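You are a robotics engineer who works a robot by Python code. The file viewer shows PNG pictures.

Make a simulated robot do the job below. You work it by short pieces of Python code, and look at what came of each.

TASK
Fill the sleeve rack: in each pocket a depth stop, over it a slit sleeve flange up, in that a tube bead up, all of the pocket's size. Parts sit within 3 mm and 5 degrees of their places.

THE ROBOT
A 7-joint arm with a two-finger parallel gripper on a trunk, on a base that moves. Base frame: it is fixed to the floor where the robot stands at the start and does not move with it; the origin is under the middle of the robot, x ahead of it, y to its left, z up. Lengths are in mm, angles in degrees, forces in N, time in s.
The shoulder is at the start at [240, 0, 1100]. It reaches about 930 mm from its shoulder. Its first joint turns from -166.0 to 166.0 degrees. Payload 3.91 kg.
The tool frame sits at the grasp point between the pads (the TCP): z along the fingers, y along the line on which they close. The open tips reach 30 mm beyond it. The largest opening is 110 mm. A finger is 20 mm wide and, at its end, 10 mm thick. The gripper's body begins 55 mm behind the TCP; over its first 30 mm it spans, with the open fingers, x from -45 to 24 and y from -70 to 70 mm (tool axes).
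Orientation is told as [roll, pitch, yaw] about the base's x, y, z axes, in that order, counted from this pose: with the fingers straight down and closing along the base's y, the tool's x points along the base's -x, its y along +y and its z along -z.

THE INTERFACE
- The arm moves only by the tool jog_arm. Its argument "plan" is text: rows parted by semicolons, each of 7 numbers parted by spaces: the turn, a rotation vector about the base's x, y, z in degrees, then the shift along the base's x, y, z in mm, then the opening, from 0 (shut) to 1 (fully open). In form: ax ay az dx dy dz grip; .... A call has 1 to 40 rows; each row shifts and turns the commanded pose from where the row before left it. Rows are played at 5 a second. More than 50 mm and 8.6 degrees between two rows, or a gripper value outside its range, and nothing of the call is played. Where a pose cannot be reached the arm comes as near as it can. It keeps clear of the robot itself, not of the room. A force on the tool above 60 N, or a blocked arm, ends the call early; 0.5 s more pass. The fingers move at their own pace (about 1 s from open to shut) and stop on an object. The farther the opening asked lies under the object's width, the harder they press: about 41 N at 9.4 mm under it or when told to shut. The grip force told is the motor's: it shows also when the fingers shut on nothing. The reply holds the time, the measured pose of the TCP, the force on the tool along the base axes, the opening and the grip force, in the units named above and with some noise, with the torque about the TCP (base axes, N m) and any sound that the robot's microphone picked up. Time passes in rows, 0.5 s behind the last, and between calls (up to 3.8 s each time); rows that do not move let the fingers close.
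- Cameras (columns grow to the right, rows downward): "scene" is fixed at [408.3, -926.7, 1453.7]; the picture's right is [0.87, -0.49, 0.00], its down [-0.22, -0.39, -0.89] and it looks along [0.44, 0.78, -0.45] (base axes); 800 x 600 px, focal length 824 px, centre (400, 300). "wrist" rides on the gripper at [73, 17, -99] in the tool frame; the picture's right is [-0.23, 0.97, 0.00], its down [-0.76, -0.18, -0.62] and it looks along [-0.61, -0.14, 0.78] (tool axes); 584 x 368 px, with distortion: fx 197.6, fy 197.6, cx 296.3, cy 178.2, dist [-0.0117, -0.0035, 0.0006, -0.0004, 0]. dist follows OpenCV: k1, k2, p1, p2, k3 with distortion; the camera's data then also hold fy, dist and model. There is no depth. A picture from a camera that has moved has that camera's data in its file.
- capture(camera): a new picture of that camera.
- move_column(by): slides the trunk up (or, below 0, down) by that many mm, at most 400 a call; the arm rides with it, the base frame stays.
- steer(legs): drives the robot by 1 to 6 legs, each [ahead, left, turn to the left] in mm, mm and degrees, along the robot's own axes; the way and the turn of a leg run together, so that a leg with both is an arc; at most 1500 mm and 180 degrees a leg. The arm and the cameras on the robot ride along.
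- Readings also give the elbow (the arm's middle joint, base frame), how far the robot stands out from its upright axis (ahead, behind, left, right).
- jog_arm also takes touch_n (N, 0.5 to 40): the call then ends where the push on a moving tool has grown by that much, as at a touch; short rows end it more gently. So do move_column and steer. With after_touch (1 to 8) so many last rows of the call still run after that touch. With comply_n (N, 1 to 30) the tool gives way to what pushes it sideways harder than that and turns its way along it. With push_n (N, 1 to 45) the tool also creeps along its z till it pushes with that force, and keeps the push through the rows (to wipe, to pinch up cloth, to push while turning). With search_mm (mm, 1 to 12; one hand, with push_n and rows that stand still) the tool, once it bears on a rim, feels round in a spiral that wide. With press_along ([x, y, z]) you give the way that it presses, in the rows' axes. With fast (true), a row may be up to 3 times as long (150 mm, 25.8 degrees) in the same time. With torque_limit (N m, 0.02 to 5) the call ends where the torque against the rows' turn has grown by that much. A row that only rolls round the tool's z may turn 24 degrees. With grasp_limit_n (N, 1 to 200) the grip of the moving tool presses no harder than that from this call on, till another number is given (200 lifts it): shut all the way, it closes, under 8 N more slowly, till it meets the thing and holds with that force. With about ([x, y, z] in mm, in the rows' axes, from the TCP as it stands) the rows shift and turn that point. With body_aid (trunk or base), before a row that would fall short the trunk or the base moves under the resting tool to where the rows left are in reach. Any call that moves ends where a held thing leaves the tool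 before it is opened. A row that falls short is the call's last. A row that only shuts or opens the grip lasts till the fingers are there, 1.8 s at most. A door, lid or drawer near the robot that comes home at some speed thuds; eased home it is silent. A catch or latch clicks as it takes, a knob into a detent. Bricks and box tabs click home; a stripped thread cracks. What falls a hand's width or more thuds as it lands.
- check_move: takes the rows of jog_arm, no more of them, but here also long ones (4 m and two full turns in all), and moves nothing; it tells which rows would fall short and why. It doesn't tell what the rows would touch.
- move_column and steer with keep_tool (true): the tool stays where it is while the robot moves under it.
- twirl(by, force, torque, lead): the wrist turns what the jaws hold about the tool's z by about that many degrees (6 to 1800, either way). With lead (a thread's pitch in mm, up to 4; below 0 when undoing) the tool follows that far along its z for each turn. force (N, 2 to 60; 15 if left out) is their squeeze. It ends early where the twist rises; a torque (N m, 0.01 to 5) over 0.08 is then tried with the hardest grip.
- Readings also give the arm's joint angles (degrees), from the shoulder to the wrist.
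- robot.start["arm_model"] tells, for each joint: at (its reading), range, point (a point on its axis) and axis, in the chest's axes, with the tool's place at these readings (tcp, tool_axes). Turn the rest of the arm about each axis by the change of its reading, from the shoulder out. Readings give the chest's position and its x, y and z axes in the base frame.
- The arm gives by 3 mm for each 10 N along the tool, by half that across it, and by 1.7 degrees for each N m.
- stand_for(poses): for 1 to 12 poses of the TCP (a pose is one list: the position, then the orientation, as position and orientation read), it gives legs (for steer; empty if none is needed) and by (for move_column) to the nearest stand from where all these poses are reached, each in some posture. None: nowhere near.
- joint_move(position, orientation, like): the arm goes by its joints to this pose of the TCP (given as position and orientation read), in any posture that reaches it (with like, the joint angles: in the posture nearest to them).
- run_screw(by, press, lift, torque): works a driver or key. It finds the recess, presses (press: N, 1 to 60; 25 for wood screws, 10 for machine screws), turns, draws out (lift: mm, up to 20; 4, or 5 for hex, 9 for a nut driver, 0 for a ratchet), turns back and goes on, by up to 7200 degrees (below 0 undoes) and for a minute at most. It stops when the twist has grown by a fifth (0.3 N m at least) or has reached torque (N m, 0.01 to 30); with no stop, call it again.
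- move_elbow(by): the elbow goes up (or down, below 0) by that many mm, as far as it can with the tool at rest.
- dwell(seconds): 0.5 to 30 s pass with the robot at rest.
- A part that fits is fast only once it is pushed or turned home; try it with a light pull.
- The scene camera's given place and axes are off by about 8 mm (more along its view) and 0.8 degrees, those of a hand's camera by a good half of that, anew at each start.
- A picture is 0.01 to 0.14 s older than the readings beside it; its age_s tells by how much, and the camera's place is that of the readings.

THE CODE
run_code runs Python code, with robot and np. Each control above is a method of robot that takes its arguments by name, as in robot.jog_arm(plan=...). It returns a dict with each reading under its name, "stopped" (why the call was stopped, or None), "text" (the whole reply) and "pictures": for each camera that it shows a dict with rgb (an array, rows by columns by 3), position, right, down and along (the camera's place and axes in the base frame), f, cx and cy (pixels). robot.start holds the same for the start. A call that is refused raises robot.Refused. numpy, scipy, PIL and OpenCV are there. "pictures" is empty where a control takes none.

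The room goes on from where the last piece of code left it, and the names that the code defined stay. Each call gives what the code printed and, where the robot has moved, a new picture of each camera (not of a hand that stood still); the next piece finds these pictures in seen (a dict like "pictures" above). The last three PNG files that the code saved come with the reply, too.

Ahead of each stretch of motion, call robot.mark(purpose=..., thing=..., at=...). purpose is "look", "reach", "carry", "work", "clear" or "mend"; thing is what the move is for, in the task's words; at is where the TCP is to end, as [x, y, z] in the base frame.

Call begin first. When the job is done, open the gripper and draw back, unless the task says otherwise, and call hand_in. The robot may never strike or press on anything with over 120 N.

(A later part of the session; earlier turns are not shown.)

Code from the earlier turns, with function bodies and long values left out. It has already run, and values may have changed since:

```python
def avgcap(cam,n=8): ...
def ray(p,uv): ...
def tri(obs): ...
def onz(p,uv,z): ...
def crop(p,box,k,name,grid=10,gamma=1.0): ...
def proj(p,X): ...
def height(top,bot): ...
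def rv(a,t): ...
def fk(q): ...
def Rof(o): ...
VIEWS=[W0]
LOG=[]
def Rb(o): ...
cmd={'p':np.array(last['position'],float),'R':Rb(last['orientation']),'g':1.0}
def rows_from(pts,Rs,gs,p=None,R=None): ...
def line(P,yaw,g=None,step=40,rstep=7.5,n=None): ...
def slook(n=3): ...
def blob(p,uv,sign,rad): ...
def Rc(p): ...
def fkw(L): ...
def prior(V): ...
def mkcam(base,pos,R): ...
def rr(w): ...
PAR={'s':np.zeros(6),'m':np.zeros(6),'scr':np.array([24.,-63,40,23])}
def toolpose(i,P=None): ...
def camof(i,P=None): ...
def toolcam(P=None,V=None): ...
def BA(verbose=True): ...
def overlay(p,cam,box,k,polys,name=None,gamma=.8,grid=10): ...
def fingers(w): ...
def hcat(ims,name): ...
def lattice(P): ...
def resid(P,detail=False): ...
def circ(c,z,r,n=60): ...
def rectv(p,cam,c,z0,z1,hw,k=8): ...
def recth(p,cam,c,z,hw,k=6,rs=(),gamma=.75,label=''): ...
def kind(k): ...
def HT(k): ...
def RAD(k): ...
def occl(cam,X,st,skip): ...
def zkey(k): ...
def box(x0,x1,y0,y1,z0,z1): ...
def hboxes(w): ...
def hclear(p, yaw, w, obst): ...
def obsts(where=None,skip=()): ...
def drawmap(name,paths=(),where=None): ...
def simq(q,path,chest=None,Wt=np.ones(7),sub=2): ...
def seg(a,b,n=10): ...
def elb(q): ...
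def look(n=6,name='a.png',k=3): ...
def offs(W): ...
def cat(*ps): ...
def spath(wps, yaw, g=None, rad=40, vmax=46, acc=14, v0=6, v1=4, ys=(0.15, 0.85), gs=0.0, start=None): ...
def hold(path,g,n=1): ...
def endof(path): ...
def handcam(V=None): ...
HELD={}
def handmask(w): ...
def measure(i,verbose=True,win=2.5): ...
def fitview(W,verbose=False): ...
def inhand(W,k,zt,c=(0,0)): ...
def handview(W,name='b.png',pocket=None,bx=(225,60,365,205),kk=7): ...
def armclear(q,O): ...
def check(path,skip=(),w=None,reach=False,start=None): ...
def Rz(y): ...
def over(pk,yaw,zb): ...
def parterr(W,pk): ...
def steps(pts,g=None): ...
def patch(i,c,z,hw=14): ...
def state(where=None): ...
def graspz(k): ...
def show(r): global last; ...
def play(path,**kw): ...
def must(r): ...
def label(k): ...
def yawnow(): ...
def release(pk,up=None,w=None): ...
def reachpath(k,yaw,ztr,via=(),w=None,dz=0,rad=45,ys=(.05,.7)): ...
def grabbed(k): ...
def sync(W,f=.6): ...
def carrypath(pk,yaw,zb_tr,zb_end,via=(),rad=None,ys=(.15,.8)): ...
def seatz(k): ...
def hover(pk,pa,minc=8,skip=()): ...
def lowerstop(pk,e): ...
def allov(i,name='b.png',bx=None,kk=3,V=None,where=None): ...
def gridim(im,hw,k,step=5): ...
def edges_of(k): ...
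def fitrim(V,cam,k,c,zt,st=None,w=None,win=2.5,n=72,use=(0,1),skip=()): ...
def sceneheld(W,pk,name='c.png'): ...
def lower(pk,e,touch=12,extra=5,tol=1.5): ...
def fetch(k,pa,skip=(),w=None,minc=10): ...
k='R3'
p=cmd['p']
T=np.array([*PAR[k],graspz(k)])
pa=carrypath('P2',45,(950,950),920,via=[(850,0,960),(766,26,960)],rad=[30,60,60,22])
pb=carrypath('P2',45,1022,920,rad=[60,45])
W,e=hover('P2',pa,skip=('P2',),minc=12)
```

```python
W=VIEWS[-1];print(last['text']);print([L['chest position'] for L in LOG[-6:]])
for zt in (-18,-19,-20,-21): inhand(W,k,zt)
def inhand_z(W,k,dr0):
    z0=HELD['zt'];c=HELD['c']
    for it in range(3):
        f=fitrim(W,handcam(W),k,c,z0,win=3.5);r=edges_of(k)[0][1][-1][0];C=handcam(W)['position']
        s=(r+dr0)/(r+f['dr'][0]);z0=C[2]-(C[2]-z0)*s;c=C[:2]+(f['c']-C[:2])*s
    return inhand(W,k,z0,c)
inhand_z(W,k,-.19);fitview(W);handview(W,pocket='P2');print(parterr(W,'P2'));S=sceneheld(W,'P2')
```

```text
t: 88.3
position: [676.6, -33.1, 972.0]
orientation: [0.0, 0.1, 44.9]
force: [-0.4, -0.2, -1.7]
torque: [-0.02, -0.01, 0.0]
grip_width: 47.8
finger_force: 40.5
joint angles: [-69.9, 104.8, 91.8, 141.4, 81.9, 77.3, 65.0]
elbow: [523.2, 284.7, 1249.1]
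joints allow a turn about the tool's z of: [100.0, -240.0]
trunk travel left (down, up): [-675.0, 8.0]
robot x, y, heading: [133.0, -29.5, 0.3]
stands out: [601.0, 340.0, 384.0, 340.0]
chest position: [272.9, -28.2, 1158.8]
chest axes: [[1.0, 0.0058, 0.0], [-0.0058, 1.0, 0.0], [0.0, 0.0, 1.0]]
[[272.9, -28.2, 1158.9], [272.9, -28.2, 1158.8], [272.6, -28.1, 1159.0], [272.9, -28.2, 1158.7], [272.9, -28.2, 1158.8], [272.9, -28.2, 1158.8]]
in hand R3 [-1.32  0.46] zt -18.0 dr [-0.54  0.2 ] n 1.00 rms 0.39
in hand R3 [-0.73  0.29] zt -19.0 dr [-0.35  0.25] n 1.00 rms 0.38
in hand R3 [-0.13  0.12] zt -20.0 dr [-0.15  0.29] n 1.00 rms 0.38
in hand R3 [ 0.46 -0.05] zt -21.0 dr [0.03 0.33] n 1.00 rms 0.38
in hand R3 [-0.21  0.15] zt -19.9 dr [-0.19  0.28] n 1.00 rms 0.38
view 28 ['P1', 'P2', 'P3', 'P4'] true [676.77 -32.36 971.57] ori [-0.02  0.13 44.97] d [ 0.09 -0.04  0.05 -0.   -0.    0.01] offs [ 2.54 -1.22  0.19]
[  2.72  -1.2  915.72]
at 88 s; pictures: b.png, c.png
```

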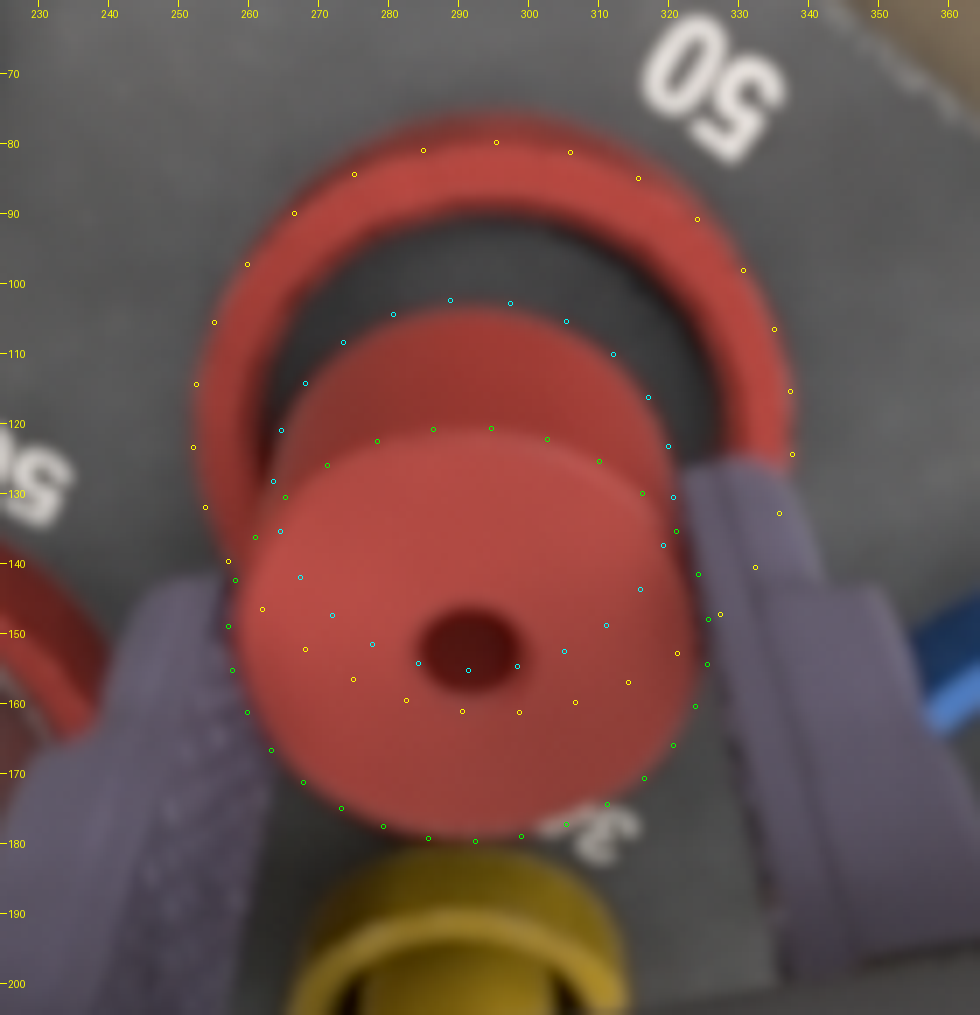

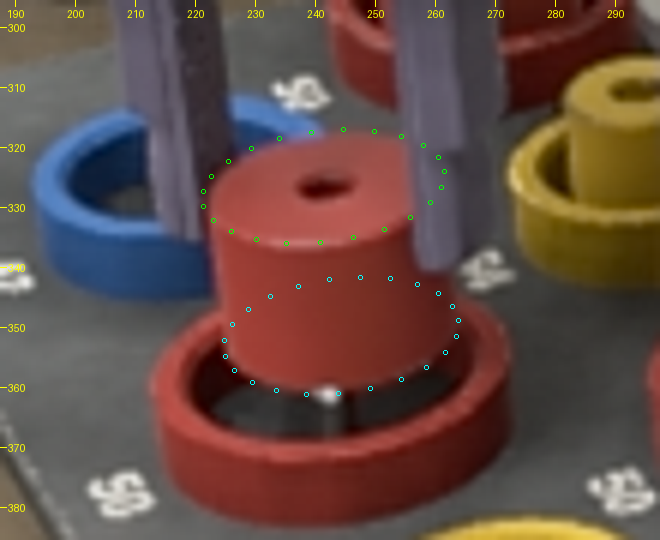

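```python
lowerstop('P2',parterr(W,'P2')*[.9,.9,1]);W=VIEWS[-1];inhand_z(W,k,-.1);print(parterr(W,'P2'));S=sceneheld(W,'P2')
```

```text
t 90.5 pos [673.7, -30.3, 946.0] ori [-0.1, 0.2, 45.1] F [0.4, 0.6, 0.4] T [-0.01, -0.03, -0.01] w 47.8 40.6 q [-69.4, 103.3, 96.3, 142.1, 86.5, 75.6, 63.8] elb [527.5, 287.1, 1237.6] STOP: stopped in row 7: the force on the tool changed by as much as was asked; the commanded pose now lies on the row's line, as far along as the tool got {}
view 29 ['P1', 'P4'] true [673.02 -31.2  946.45] ori [-0.09  0.18 45.05] d [-0.19 -0.86  0.22 -0.01  0.   -0.  ] offs [ 1.24 -1.14  0.51]
seated at [ -1.01  -0.13 890.59]
in hand R3 [-0.54  0.24] zt -19.3 dr [-0.1   0.25] n 0.93 rms 0.51
[ -1.31  -0.3  891.14]
at 90 s; pictures: scene, wrist, b.png, c.png
```

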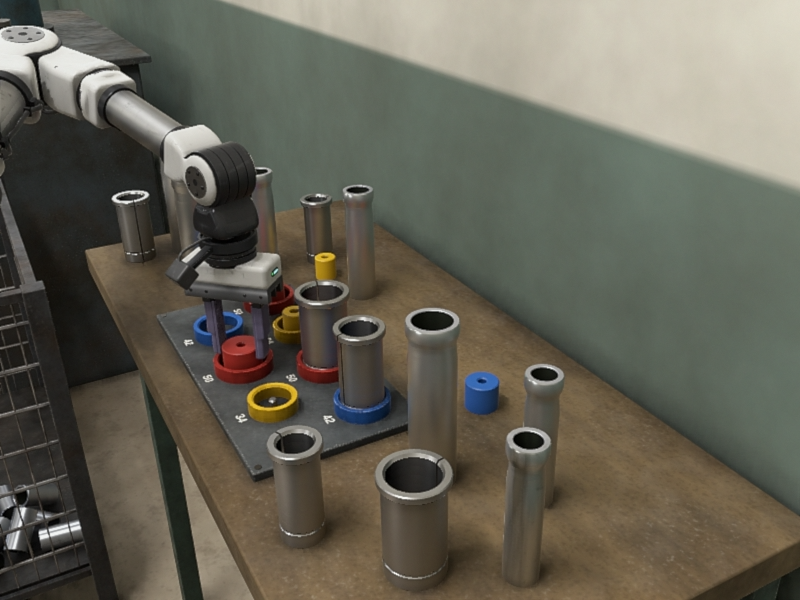

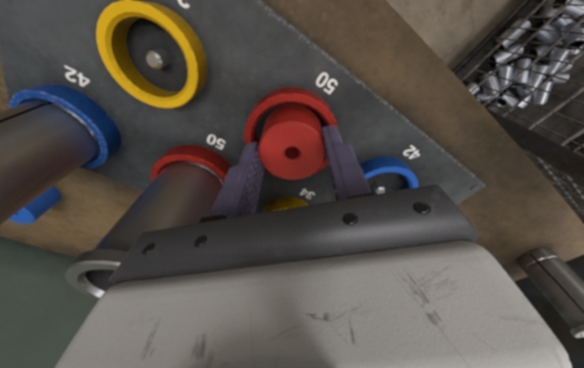

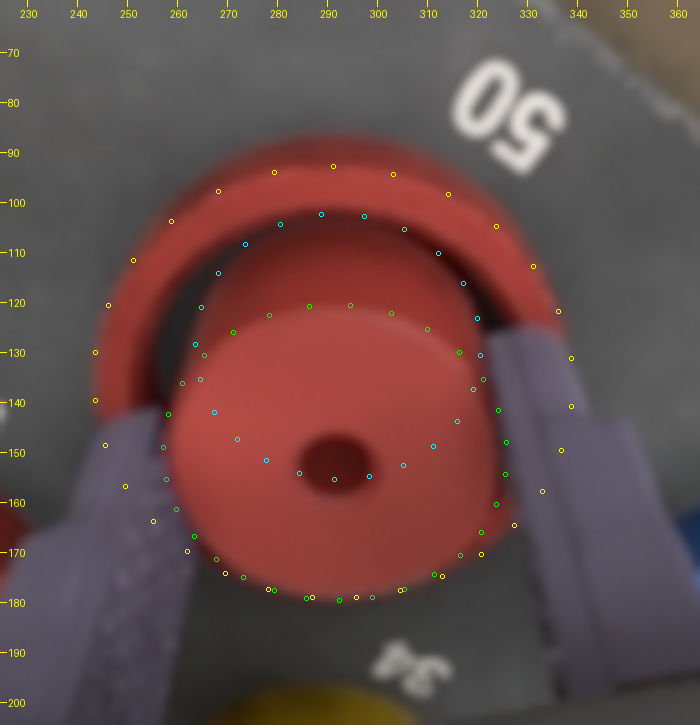

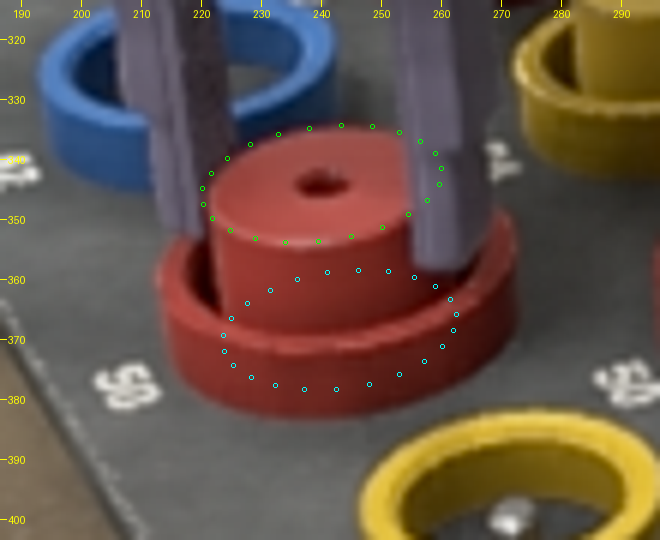

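```python
def yawscan(k,T=None,w=None,rng=range(-10,130,10),skip=()):
    ks,O=obsts(skip=(k,)+tuple(skip));T=np.array([*PAR[k],graspz(k)]) if T is None else T
    o=[(y,round(hclear(T,y,w or 2*RAD(k)+17,O).min())) for y in rng];print(k,o);return o
release('P2')
k='B2';o=yawscan(k);yw=min([y for y,c in o if c>=24],key=lambda y:abs(y-45));print(yw)
p=cmd['p'];T=np.array([*PAR[k],graspz(k)])
pa=spath([[p[0],p[1],1058],[T[0],T[1],1058],T],yw,g=60/110,rad=[40,60],gs=.1,ys=(.15,.65))
W=fetch(k,pa,skip=('R3',))
```

```text
t 92.0 pos [672.8, -31.1, 972.9] ori [0.0, 0.2, 45.0] F [0.0, -0.4, 0.6] T [-0.02, 0.0, -0.01] w 64.6 0.1 q [-70.8, 105.0, 91.3, 142.1, 81.5, 77.3, 65.1] elb [519.0, 288.9, 1250.6] STOP: None {}
B2 [(-10, 24), (0, 23), (10, 24), (20, 32), (30, 22), (40, 19), (50, 14), (60, 12), (70, 20), (80, 36), (90, 48), (100, 47), (110, 54), (120, 63)]
20
rows 17 hand (24.1, 'Sg', 3) part (999,) arm 87 at 15 q_end [-20.  97. 101.  88.  82.  80.  94.] elb [ 720.   67. 1197.] limit margin [92. 14. 46.  5. 82. 27. 77.]
every row is in reach
t 96.3 pos [894.7, -245.5, 931.1] ori [0.2, 0.0, 19.9] F [0.2, -0.2, -0.3] T [-0.02, -0.01, 0.03] w 39.2 41.1 q [-20.7, 94.9, 98.5, 88.2, 84.8, 82.0, 93.6] elb [719.7, 67.7, 1185.1] STOP: None {}
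in hand B2 [0.38 0.16] zt -16.5 dr [-0.05  0.45] n 0.99 rms 0.44
view 30 [] true [ 894.82 -244.31  931.01] ori [ 0.26 -0.01 19.94] d [0. 0. 0. 0. 0. 0.] offs [-0.9  -0.44 -0.69]
in hand B2 [0.38 0.16] zt -16.5 dr [-0.05  0.45] n 0.99 rms 0.44
at 96 s; pictures: scene, wrist, c.png
```

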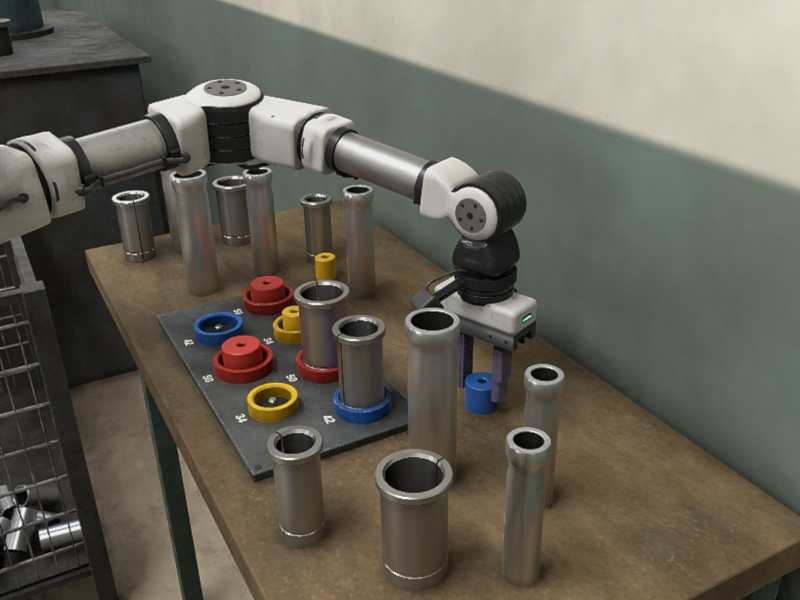

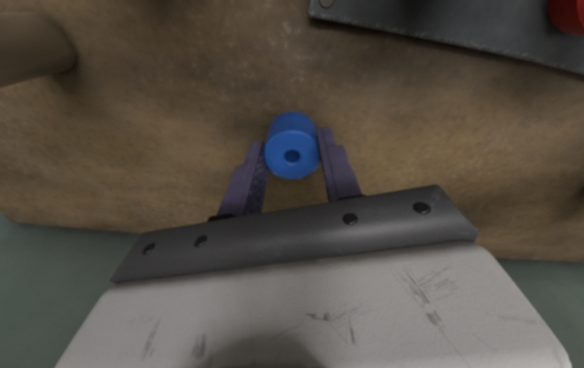

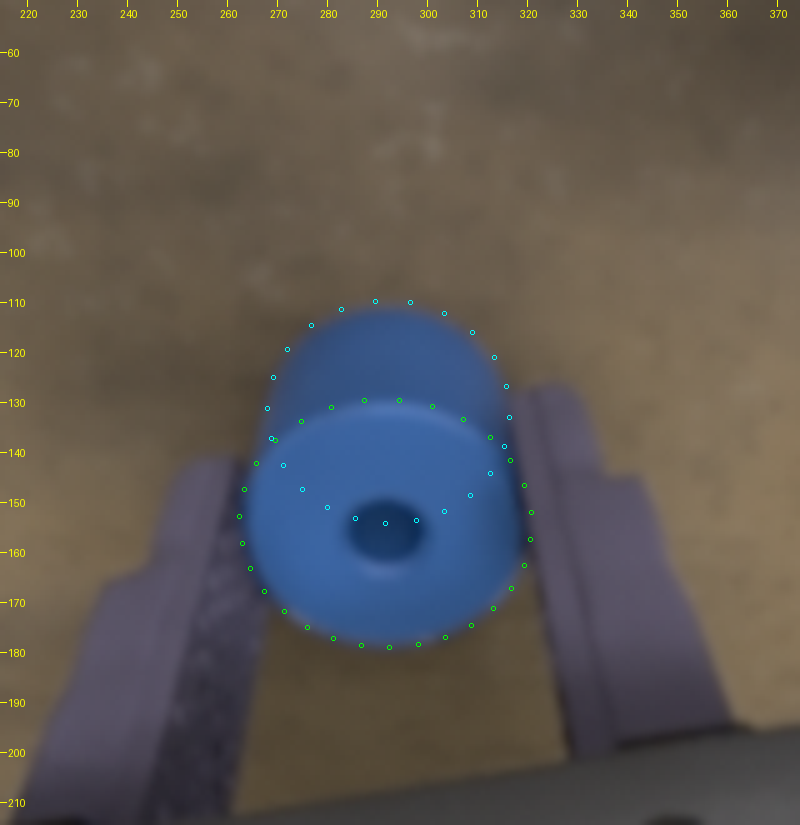

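```python
pa=carrypath('P3',35,(955,955),921,via=[(858,-5,970)],rad=[40,100,22])
W,e=hover('P3',pa,skip=('P3',),minc=12);lowerstop('P3',e*[.8,.8,1])
o=yawscan('Sc');o=yawscan('Y2',skip=('Sc',));o=yawscan('Y2',skip=('Sc','Td'));o=yawscan('Sb');o=yawscan('Sb',skip=('Ta',))
```

```text
rows 16 hand (31.1, 'Te', 0) part (33.0, 'Y1', 11) arm 92 at 0 q_end [-88. 100.  90. 139.  83.  83.  95.] elb [ 420.  326. 1219.] limit margin [76. 21. 50.  8. 80. 28. 75.]
every row is in reach
t 100.0 pos [674.6, 73.1, 974.0] ori [0.2, 0.1, 35.3] F [-0.6, -0.4, -1.0] T [0.04, -0.02, -0.01] w 39.2 41.6 q [-87.7, 99.7, 89.9, 138.7, 83.4, 83.0, 94.6] elb [422.6, 323.9, 1220.4] STOP: None {}
in hand B2 [0.47 0.01] zt -16.5 dr [-0.06  0.56] n 1.00 rms 0.44
view 31 ['P2', 'P3', 'P5'] true [674.95  72.68 973.89] ori [ 0.18  0.1  35.2 ] d [-0.07 -0.64  0.16 -0.02  0.   -0.  ] offs [-0.52 -0.61  0.36]
err [ -0.53  -0.59 921.36]
t 102.2 pos [676.2, 74.6, 943.6] ori [0.1, 0.3, 35.1] F [-0.1, -0.2, 0.8] T [-0.03, 0.01, -0.03] w 39.2 41.2 q [-87.1, 97.8, 95.1, 138.5, 88.3, 81.0, 94.3] elb [423.6, 327.5, 1204.3] STOP: stopped in row 7: the force on the tool changed by as much as was asked; the commanded pose now lies on the row's line, as far along as the tool got {}
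view 32 ['P2', 'P5'] true [675.63  74.08 943.53] ori [ 0.14  0.31 35.12] d [-0.08 -0.73  0.31 -0.02  0.   -0.  ] offs [-0.27  0.31  0.48]
seated at [  0.01   0.66 891.  ]
Sc [(-10, 37), (0, 37), (10, 37), (20, 37), (30, 30), (40, 20), (50, 13), (60, 9), (70, 10), (80, 13), (90, 13), (100, 10), (110, 9), (120, 13)]
Y2 [(-10, -3), (0, 7), (10, 9), (20, 9), (30, 6), (40, 5), (50, 10), (60, 18), (70, 22), (80, 15), (90, 1), (100, -14), (110, -23), (120, -23)]
Y2 [(-10, -3), (0, 11), (10, 23), (20, 21), (30, 23), (40, 25), (50, 25), (60, 22), (70, 22), (80, 26), (90, 33), (100, 32), (110, 32), (120, 35)]
Sb [(-10, 17), (0, 17), (10, 17), (20, 17), (30, 17), (40, 15), (50, 8), (60, 4), (70, 5), (80, 8), (90, 8), (100, 5), (110, 4), (120, 8)]
Sb [(-10, 70), (0, 72), (10, 69), (20, 67), (30, 68), (40, 73), (50, 79), (60, 69), (70, 57), (80, 49), (90, 46), (100, 44), (110, 42), (120, 44)]
at 102 s; pictures: scene, wrist, a.png, b.png
```

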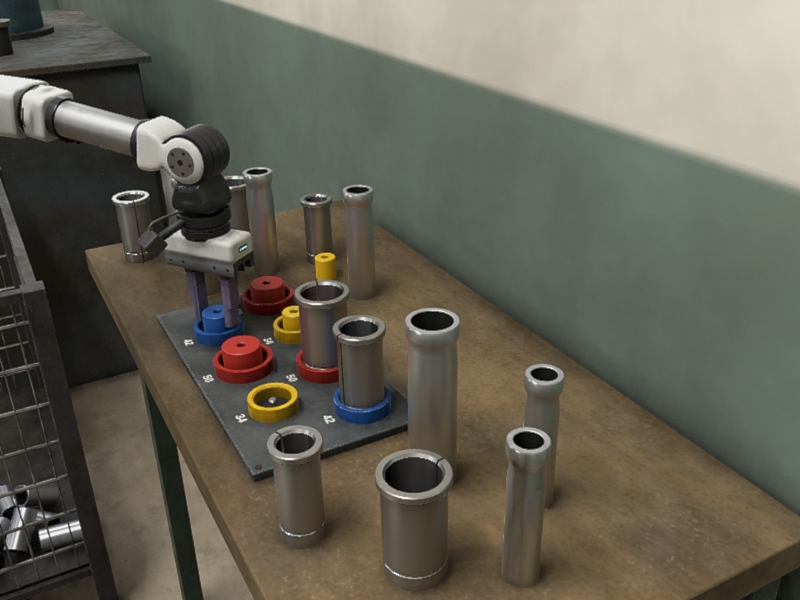

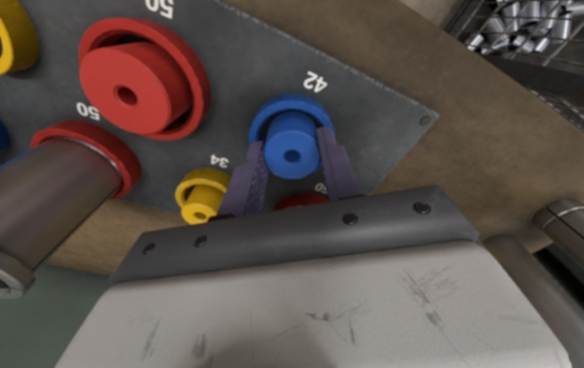

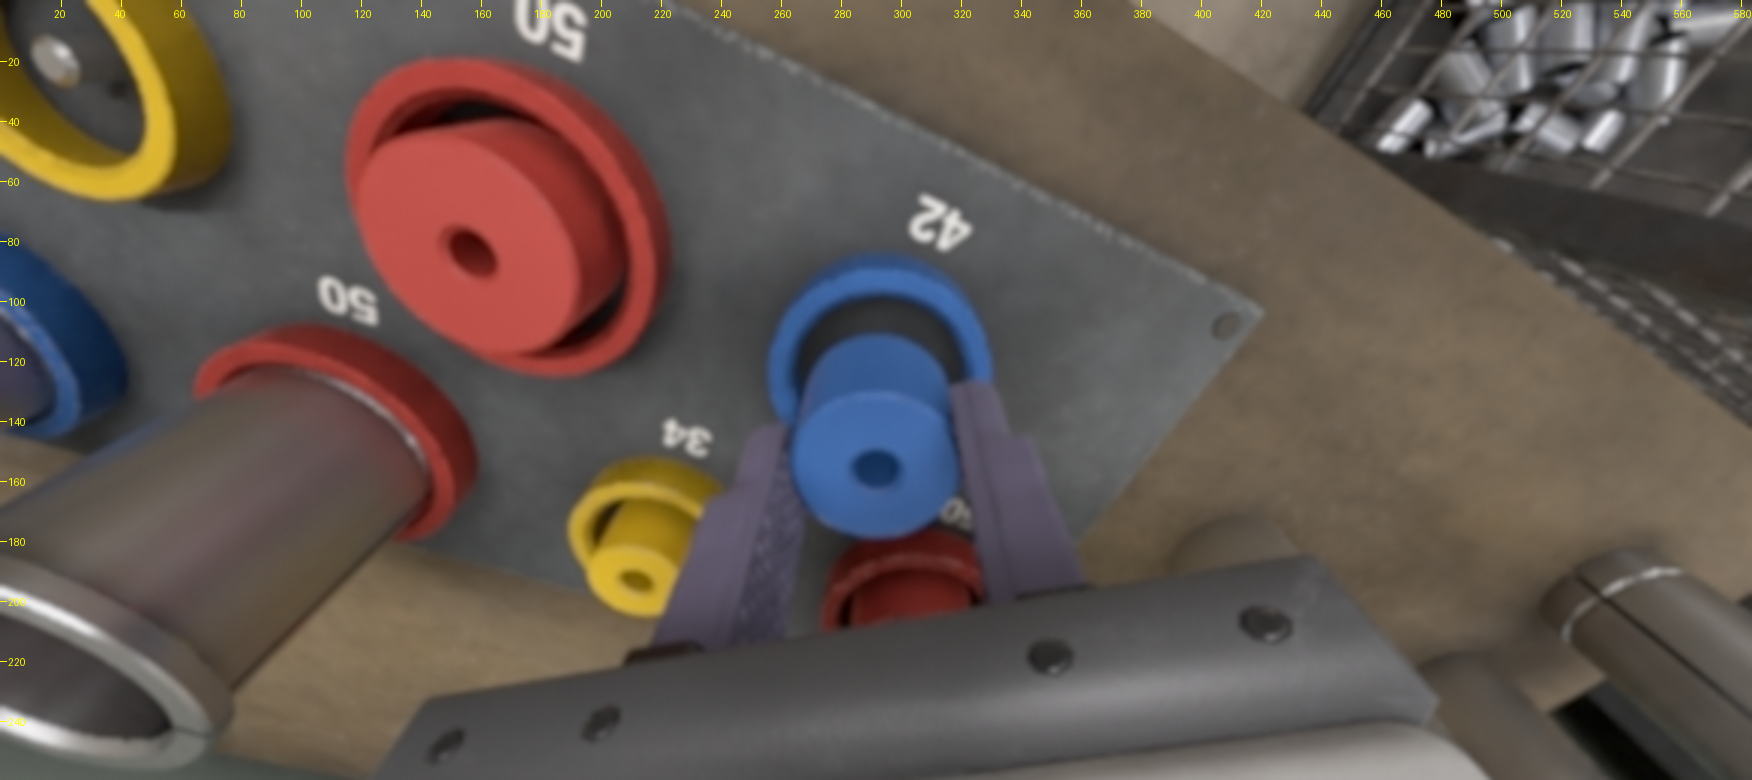

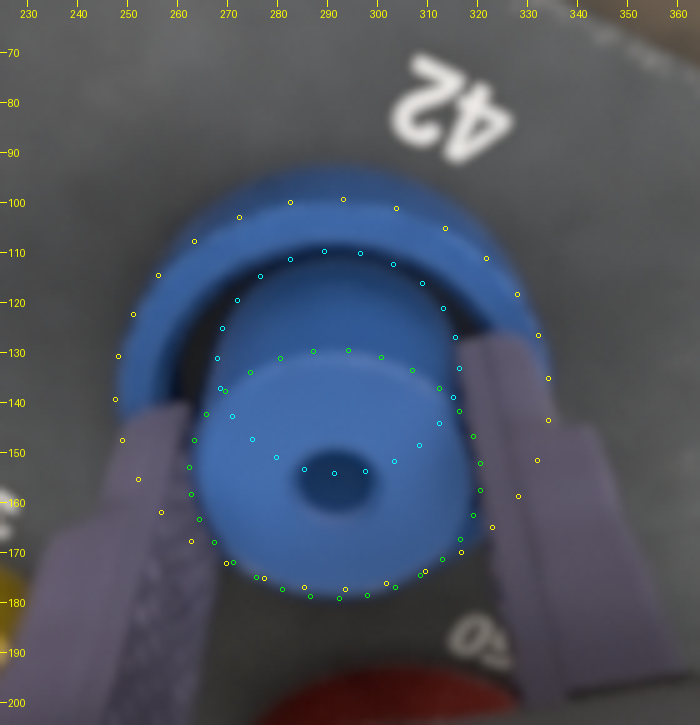

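```python
release('P3')
k='Sc';f=fitrim(VIEWS[12],camof(12),k,PAR[k],PAR['sl'][0]);print(f,PAR[k])
p=cmd['p'];T=np.array([*(.5*(PAR[k]+f['c'])),graspz(k)])
pa=spath([[p[0]+8,p[1]+5,1020],[800,150,1105],[T[0],T[1],1105],T],26,g=68/110,rad=[35,70,45],gs=.1)
W=fetch(k,pa,skip=('B2',))
pa=carrypath('P6',40,(960,958),937,via=[(850,172,960)],rad=[30,50,20]);check(pa,skip=('Y1',))
pb=carrypath('P6',40,(1000,965),937,via=[(850,172,1000)],rad=[30,50,25]);check(pb,skip=('Y1',));drawmap('a.png',[pa[0]])
```

```text
t 103.8 pos [677.2, 75.1, 970.2] ori [0.1, 0.3, 35.1] F [-1.0, -0.4, 0.1] T [0.02, 0.0, 0.0] w 56.3 0.1 q [-87.7, 99.6, 90.6, 138.2, 83.8, 82.6, 95.2] elb [420.6, 324.9, 1219.9] STOP: None {}
{'c': array([912.13, 257.52]), 'dr': array([-0.13,  0.39]), 'n': 0.8333333333333334, 'rms': np.float64(0.5739742388223057), 'sd': np.float64(0.04517093930394669)} [911.53 258.  ]
rows 15 hand (25.7, 'Tc', 7) part (999,) arm 65 at 14 q_end [-66.  96.  91.  76.  84.  90. 144.] elb [ 551.  285. 1195.] limit margin [76. 18. 56.  9. 80. 17. 27.]
every row is in reach
t 108.1 pos [912.1, 257.5, 994.2] ori [0.0, 0.2, 26.1] F [-0.2, 0.9, -0.1] T [0.0, 0.01, 0.01] w 51.6 41.5 q [-65.4, 95.7, 91.4, 75.4, 84.1, 90.3, 144.3] elb [555.0, 283.8, 1193.9] STOP: None {}
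in hand Sc [-0.01 -0.02] zt -4.5 dr [0.21 0.48] n 0.96 rms 0.55
view 33 ['Y2'] true [912.7  257.51 993.9 ] ori [ 0.04  0.17 26.09] d [ 0.6  -0.45  0.28 -0.02 -0.01  0.01] offs [ 0.87 -0.25 -0.8 ]
in hand Sc [ 0.17 -0.08] zt -4.8 dr [0.27 0.53] n 0.96 rms 0.55
rows 13 hand (21.0, 'Tc', 5) part (27.7, 'P6', 12) arm 71 at 0 q_end [-70. 106.  82. 122.  73.  88.  87.] elb [ 522.  286. 1260.] limit margin [91. 17. 56. 25. 81. 19. 27.]
rows 14 hand (34.0, 'Tc', 0) part (27.7, 'P6', 13) arm 72 at 0 q_end [-70. 106.  83. 122.  72.  87.  87.] elb [ 521.  285. 1265.] limit margin [91. 16. 56. 25. 81. 16. 27.]
at 108 s; pictures: scene, wrist, c.png, a.png
```

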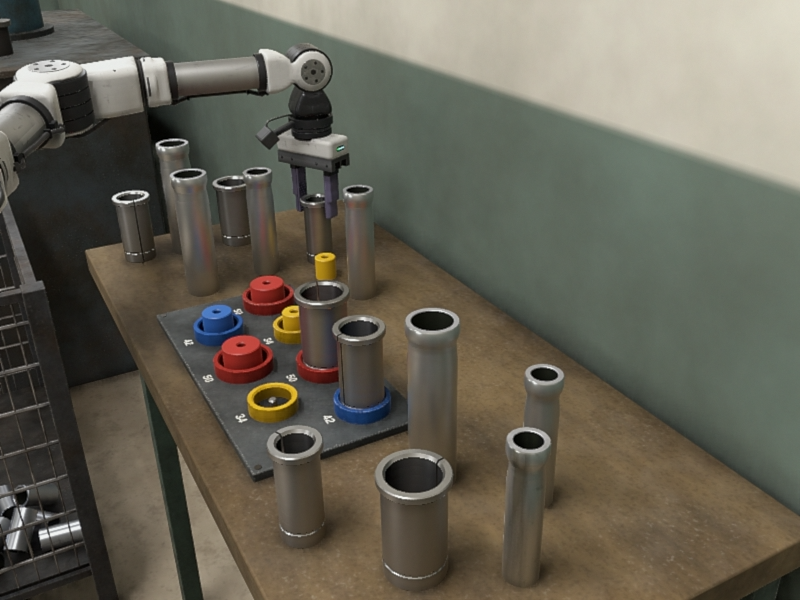

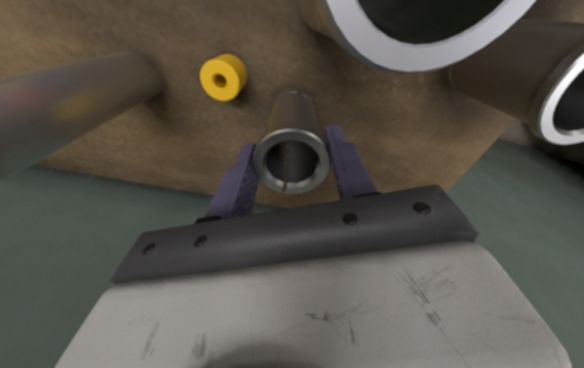

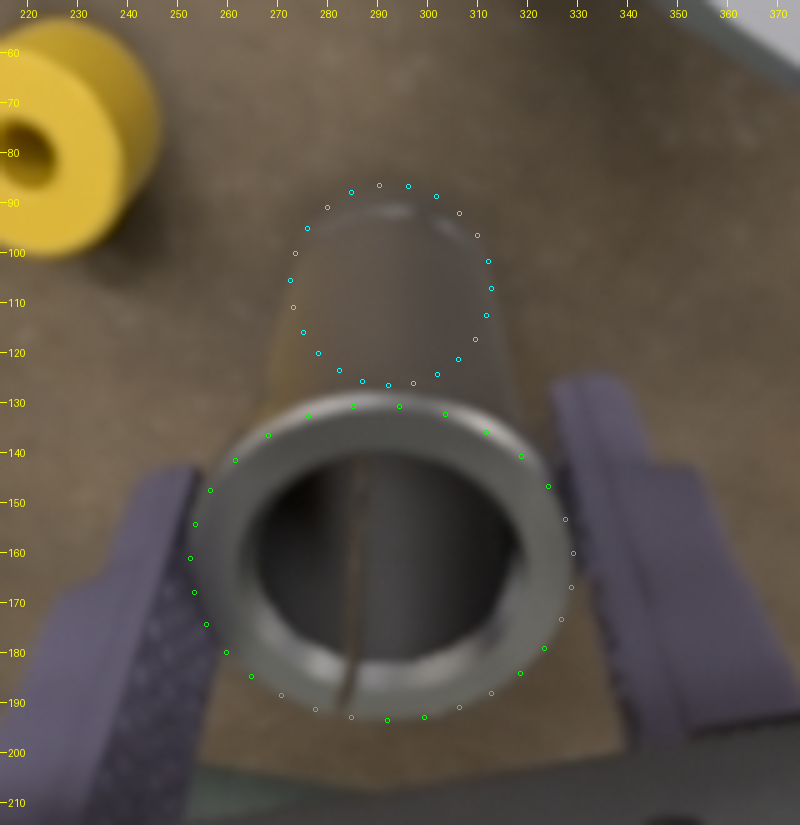

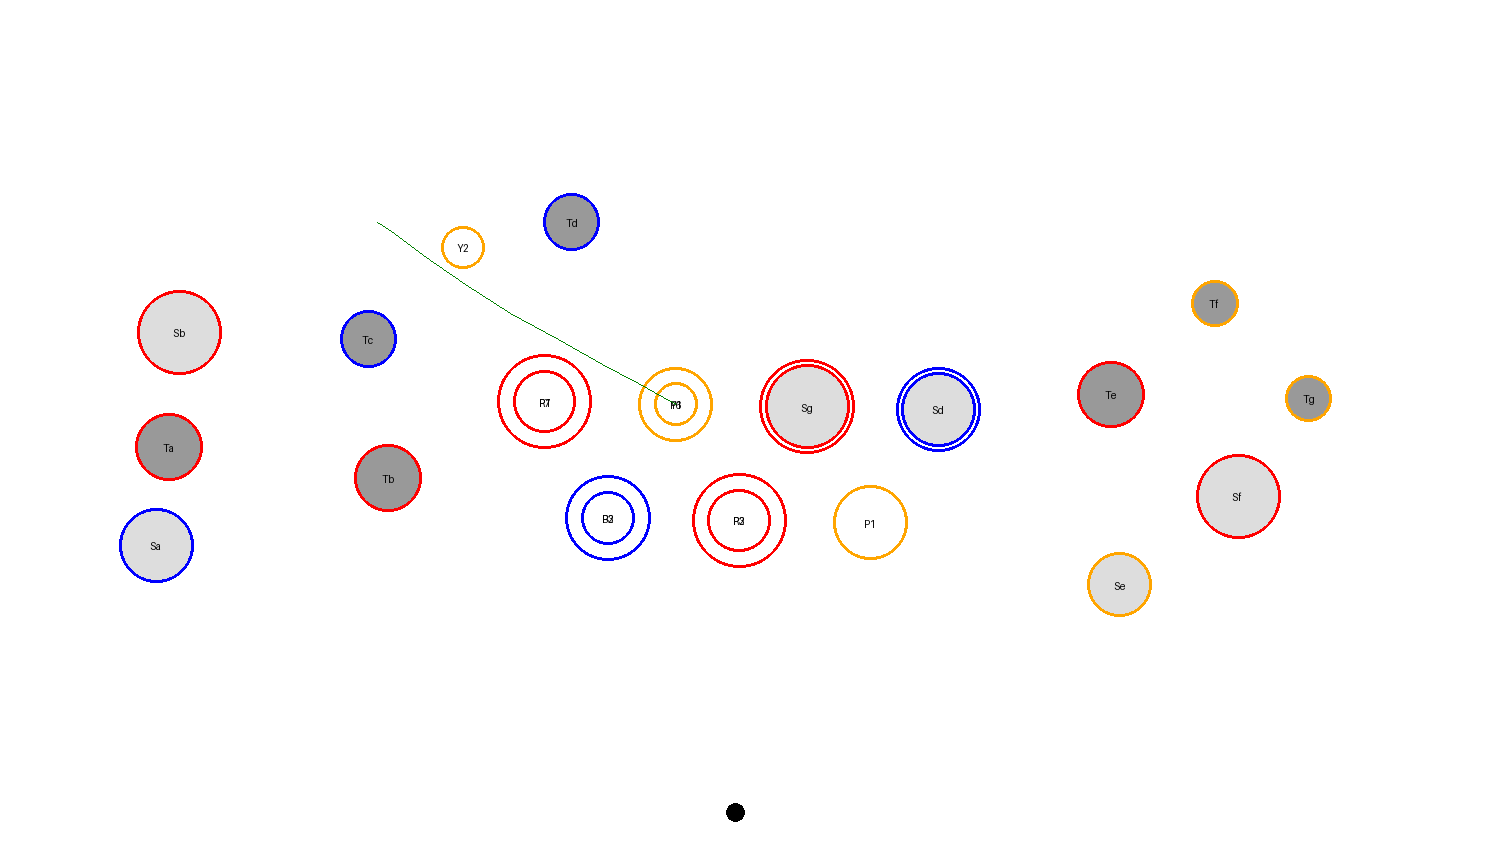

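```python
W,e=hover('P6',pa,skip=('Y1',),minc=12);S=sceneheld(W,'P6')
```

```text
rows 13 hand (21.0, 'Tc', 5) part (27.7, 'P6', 12) arm 71 at 0 q_end [-70. 106.  82. 122.  73.  88.  87.] elb [ 522.  286. 1260.] limit margin [91. 17. 56. 25. 81. 19. 27.]
every row is in reach
t 111.1 pos [765.4, 19.2, 1051.5] ori [0.1, 0.2, 39.9] F [0.1, 0.1, -5.4] T [-0.03, 0.0, 0.01] w 51.6 40.8 q [-70.4, 105.9, 82.7, 122.5, 72.5, 87.5, 87.7] elb [520.6, 283.4, 1261.4] STOP: None {}
in hand Sc [ 0.22 -0.09] zt -4.8 dr [0.29 0.5 ] n 0.98 rms 0.53
view 34 ['P3', 'P6'] true [ 765.75   19.95 1052.42] ori [ 0.07  0.19 39.9 ] d [ 0.1   0.47  0.18  0.02 -0.   -0.01] offs [-0.73  0.67  0.61]
err [ -1.06   0.56 937.61]
at 111 s; pictures: scene, wrist, a.png, b.png, c.png
```

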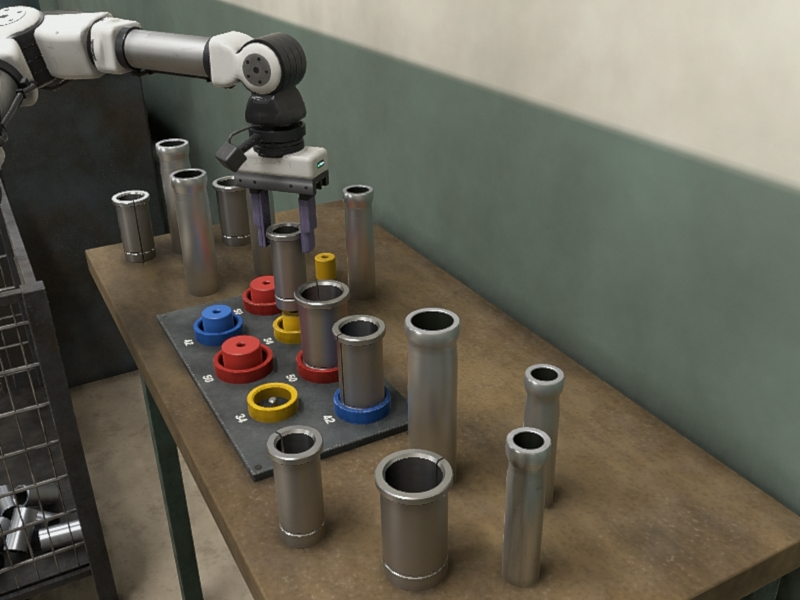

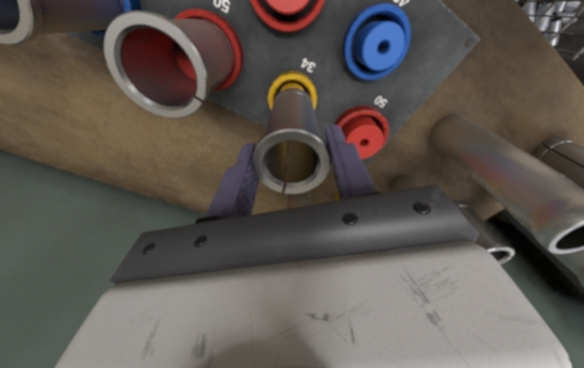

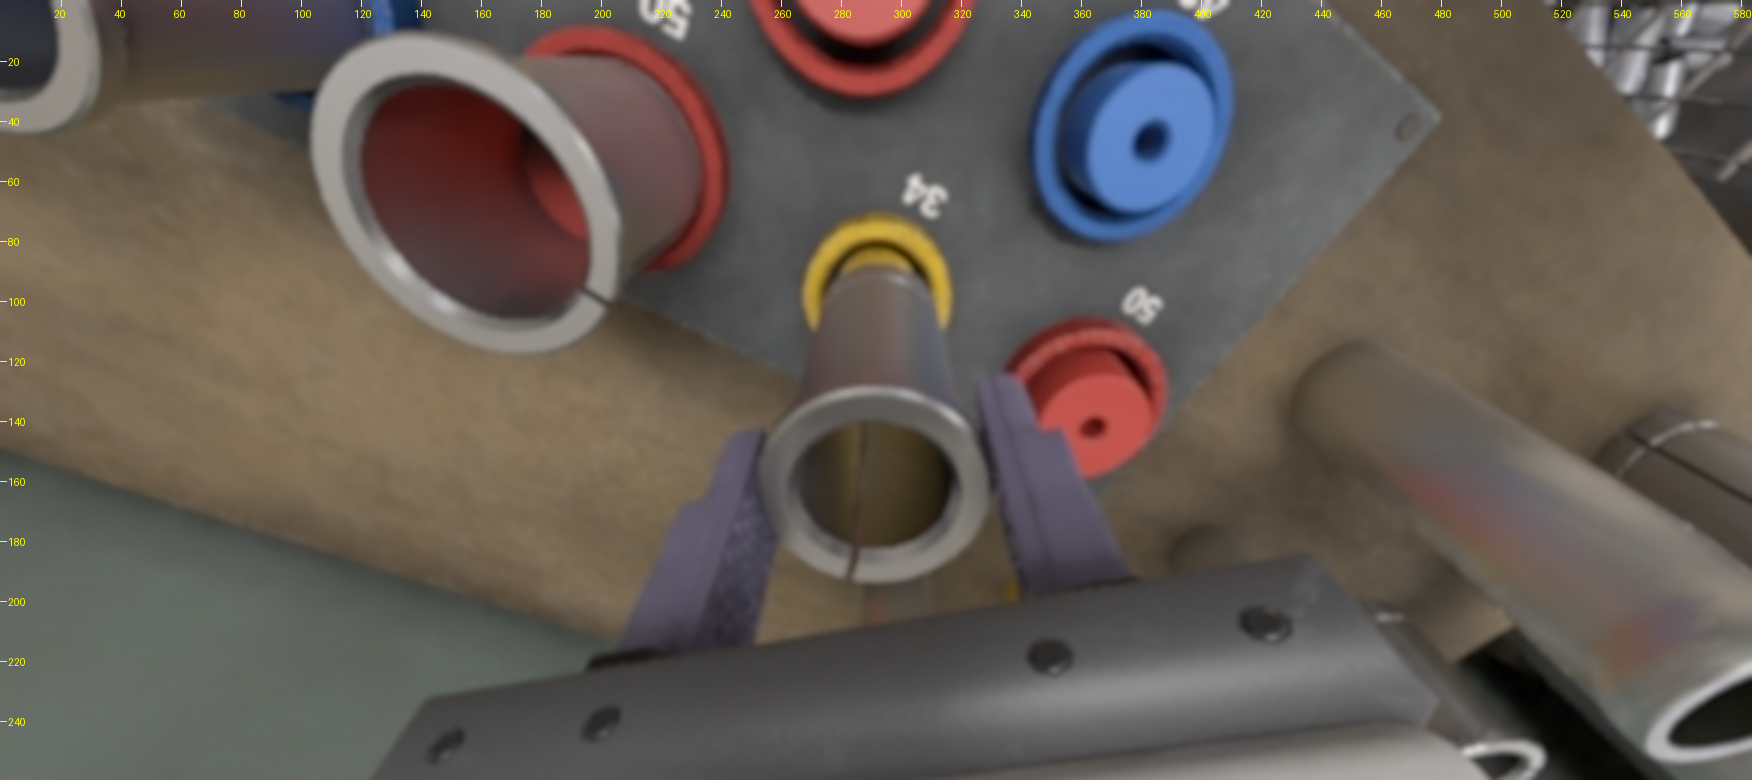

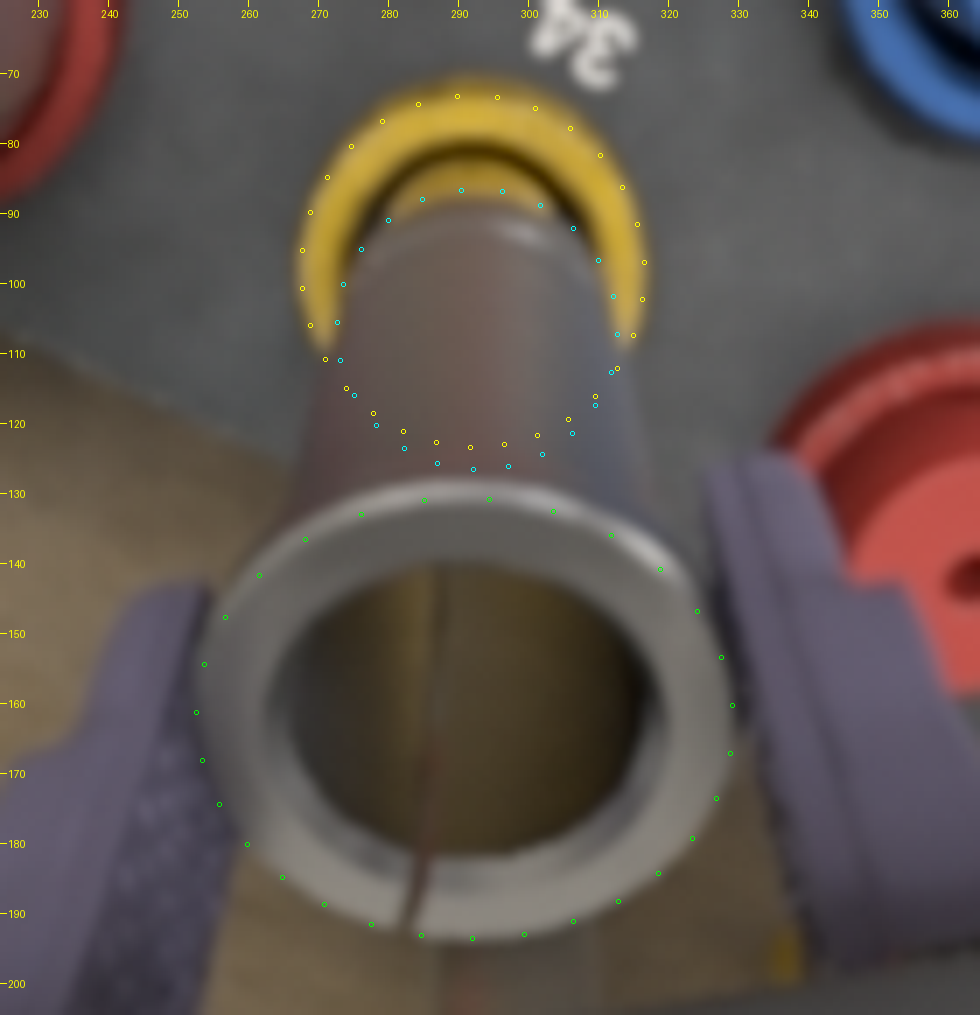

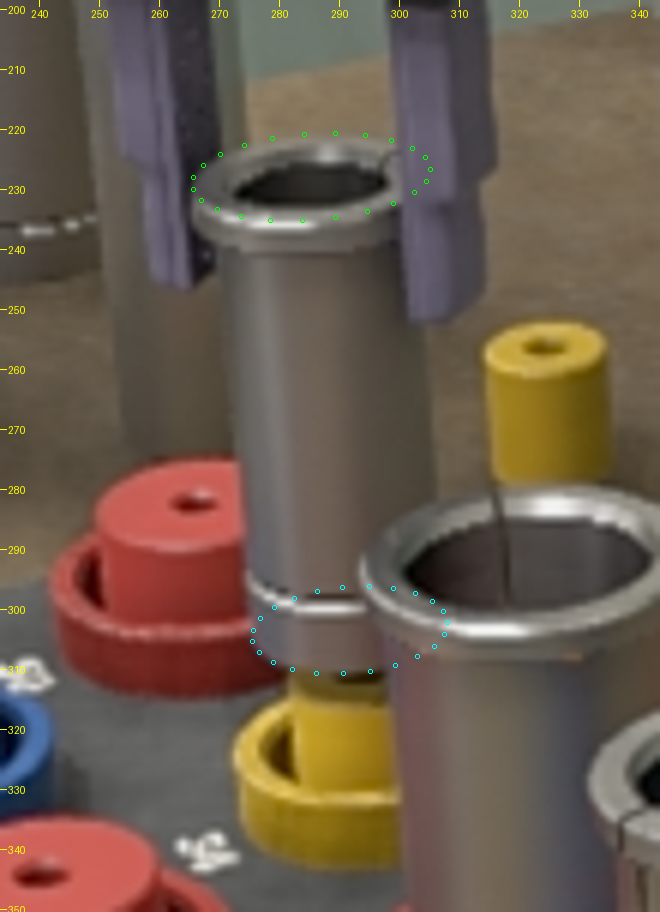

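```python
W,e=lower('P6',e*[.8,.8,1]);sync(W);release('P6')
k='Y2';p=cmd['p'];T=np.array([*PAR[k],graspz(k)])
pa=spath([[p[0]+15,p[1]+25,1095],[T[0],T[1],1100],T],68,g=52/110,rad=[40,45],gs=.1,ys=(.05,.55))
check(pa,skip=(k,'Sc'),w=60,reach=True)
```

```text
t 114.2 pos [767.3, 20.1, 1006.4] ori [0.1, 0.1, 39.9] F [0.3, 0.1, -2.7] T [0.07, -0.02, 0.03] w 51.6 41.2 q [-69.4, 103.0, 88.5, 123.8, 78.2, 84.1, 86.5] elb [528.9, 286.2, 1243.3] STOP: stopped in row 11: the force on the tool changed by as much as was asked; the commanded pose now lies on the row's line, as far along as the tool got {}
in hand Sc [ 0.28 -0.07] zt -4.8 dr [0.28 0.42] n 0.97 rms 0.53
view 35 ['P3', 'P5'] true [ 767.38   19.48 1006.38] ori [ 0.05  0.1  39.87] d [-0.14 -0.3  -0.08 -0.01  0.    0.  ] offs [ 0.05  0.65 -0.22]
bottom at [  0.76   0.23 891.57] shift in hand [0.06 0.02]
t 115.7 pos [766.4, 17.7, 1043.9] ori [0.1, 0.1, 39.9] F [0.1, 0.2, 0.0] T [0.01, -0.02, 0.01] w 64.8 0.0 q [-69.8, 105.4, 83.8, 122.7, 73.6, 86.9, 87.3] elb [523.4, 283.8, 1256.8] STOP: None {}
rows 13 hand (19.6, 'Td', 5) part (999,) arm 31 at 12 q_end [-66.  95.  99.  89.  84.  81.  91.] elb [ 547.  286. 1188.] limit margin [92. 16. 48. 26. 80. 22. 80.]
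every row is in reach
at 116 s; pictures: scene, wrist, b.png
```

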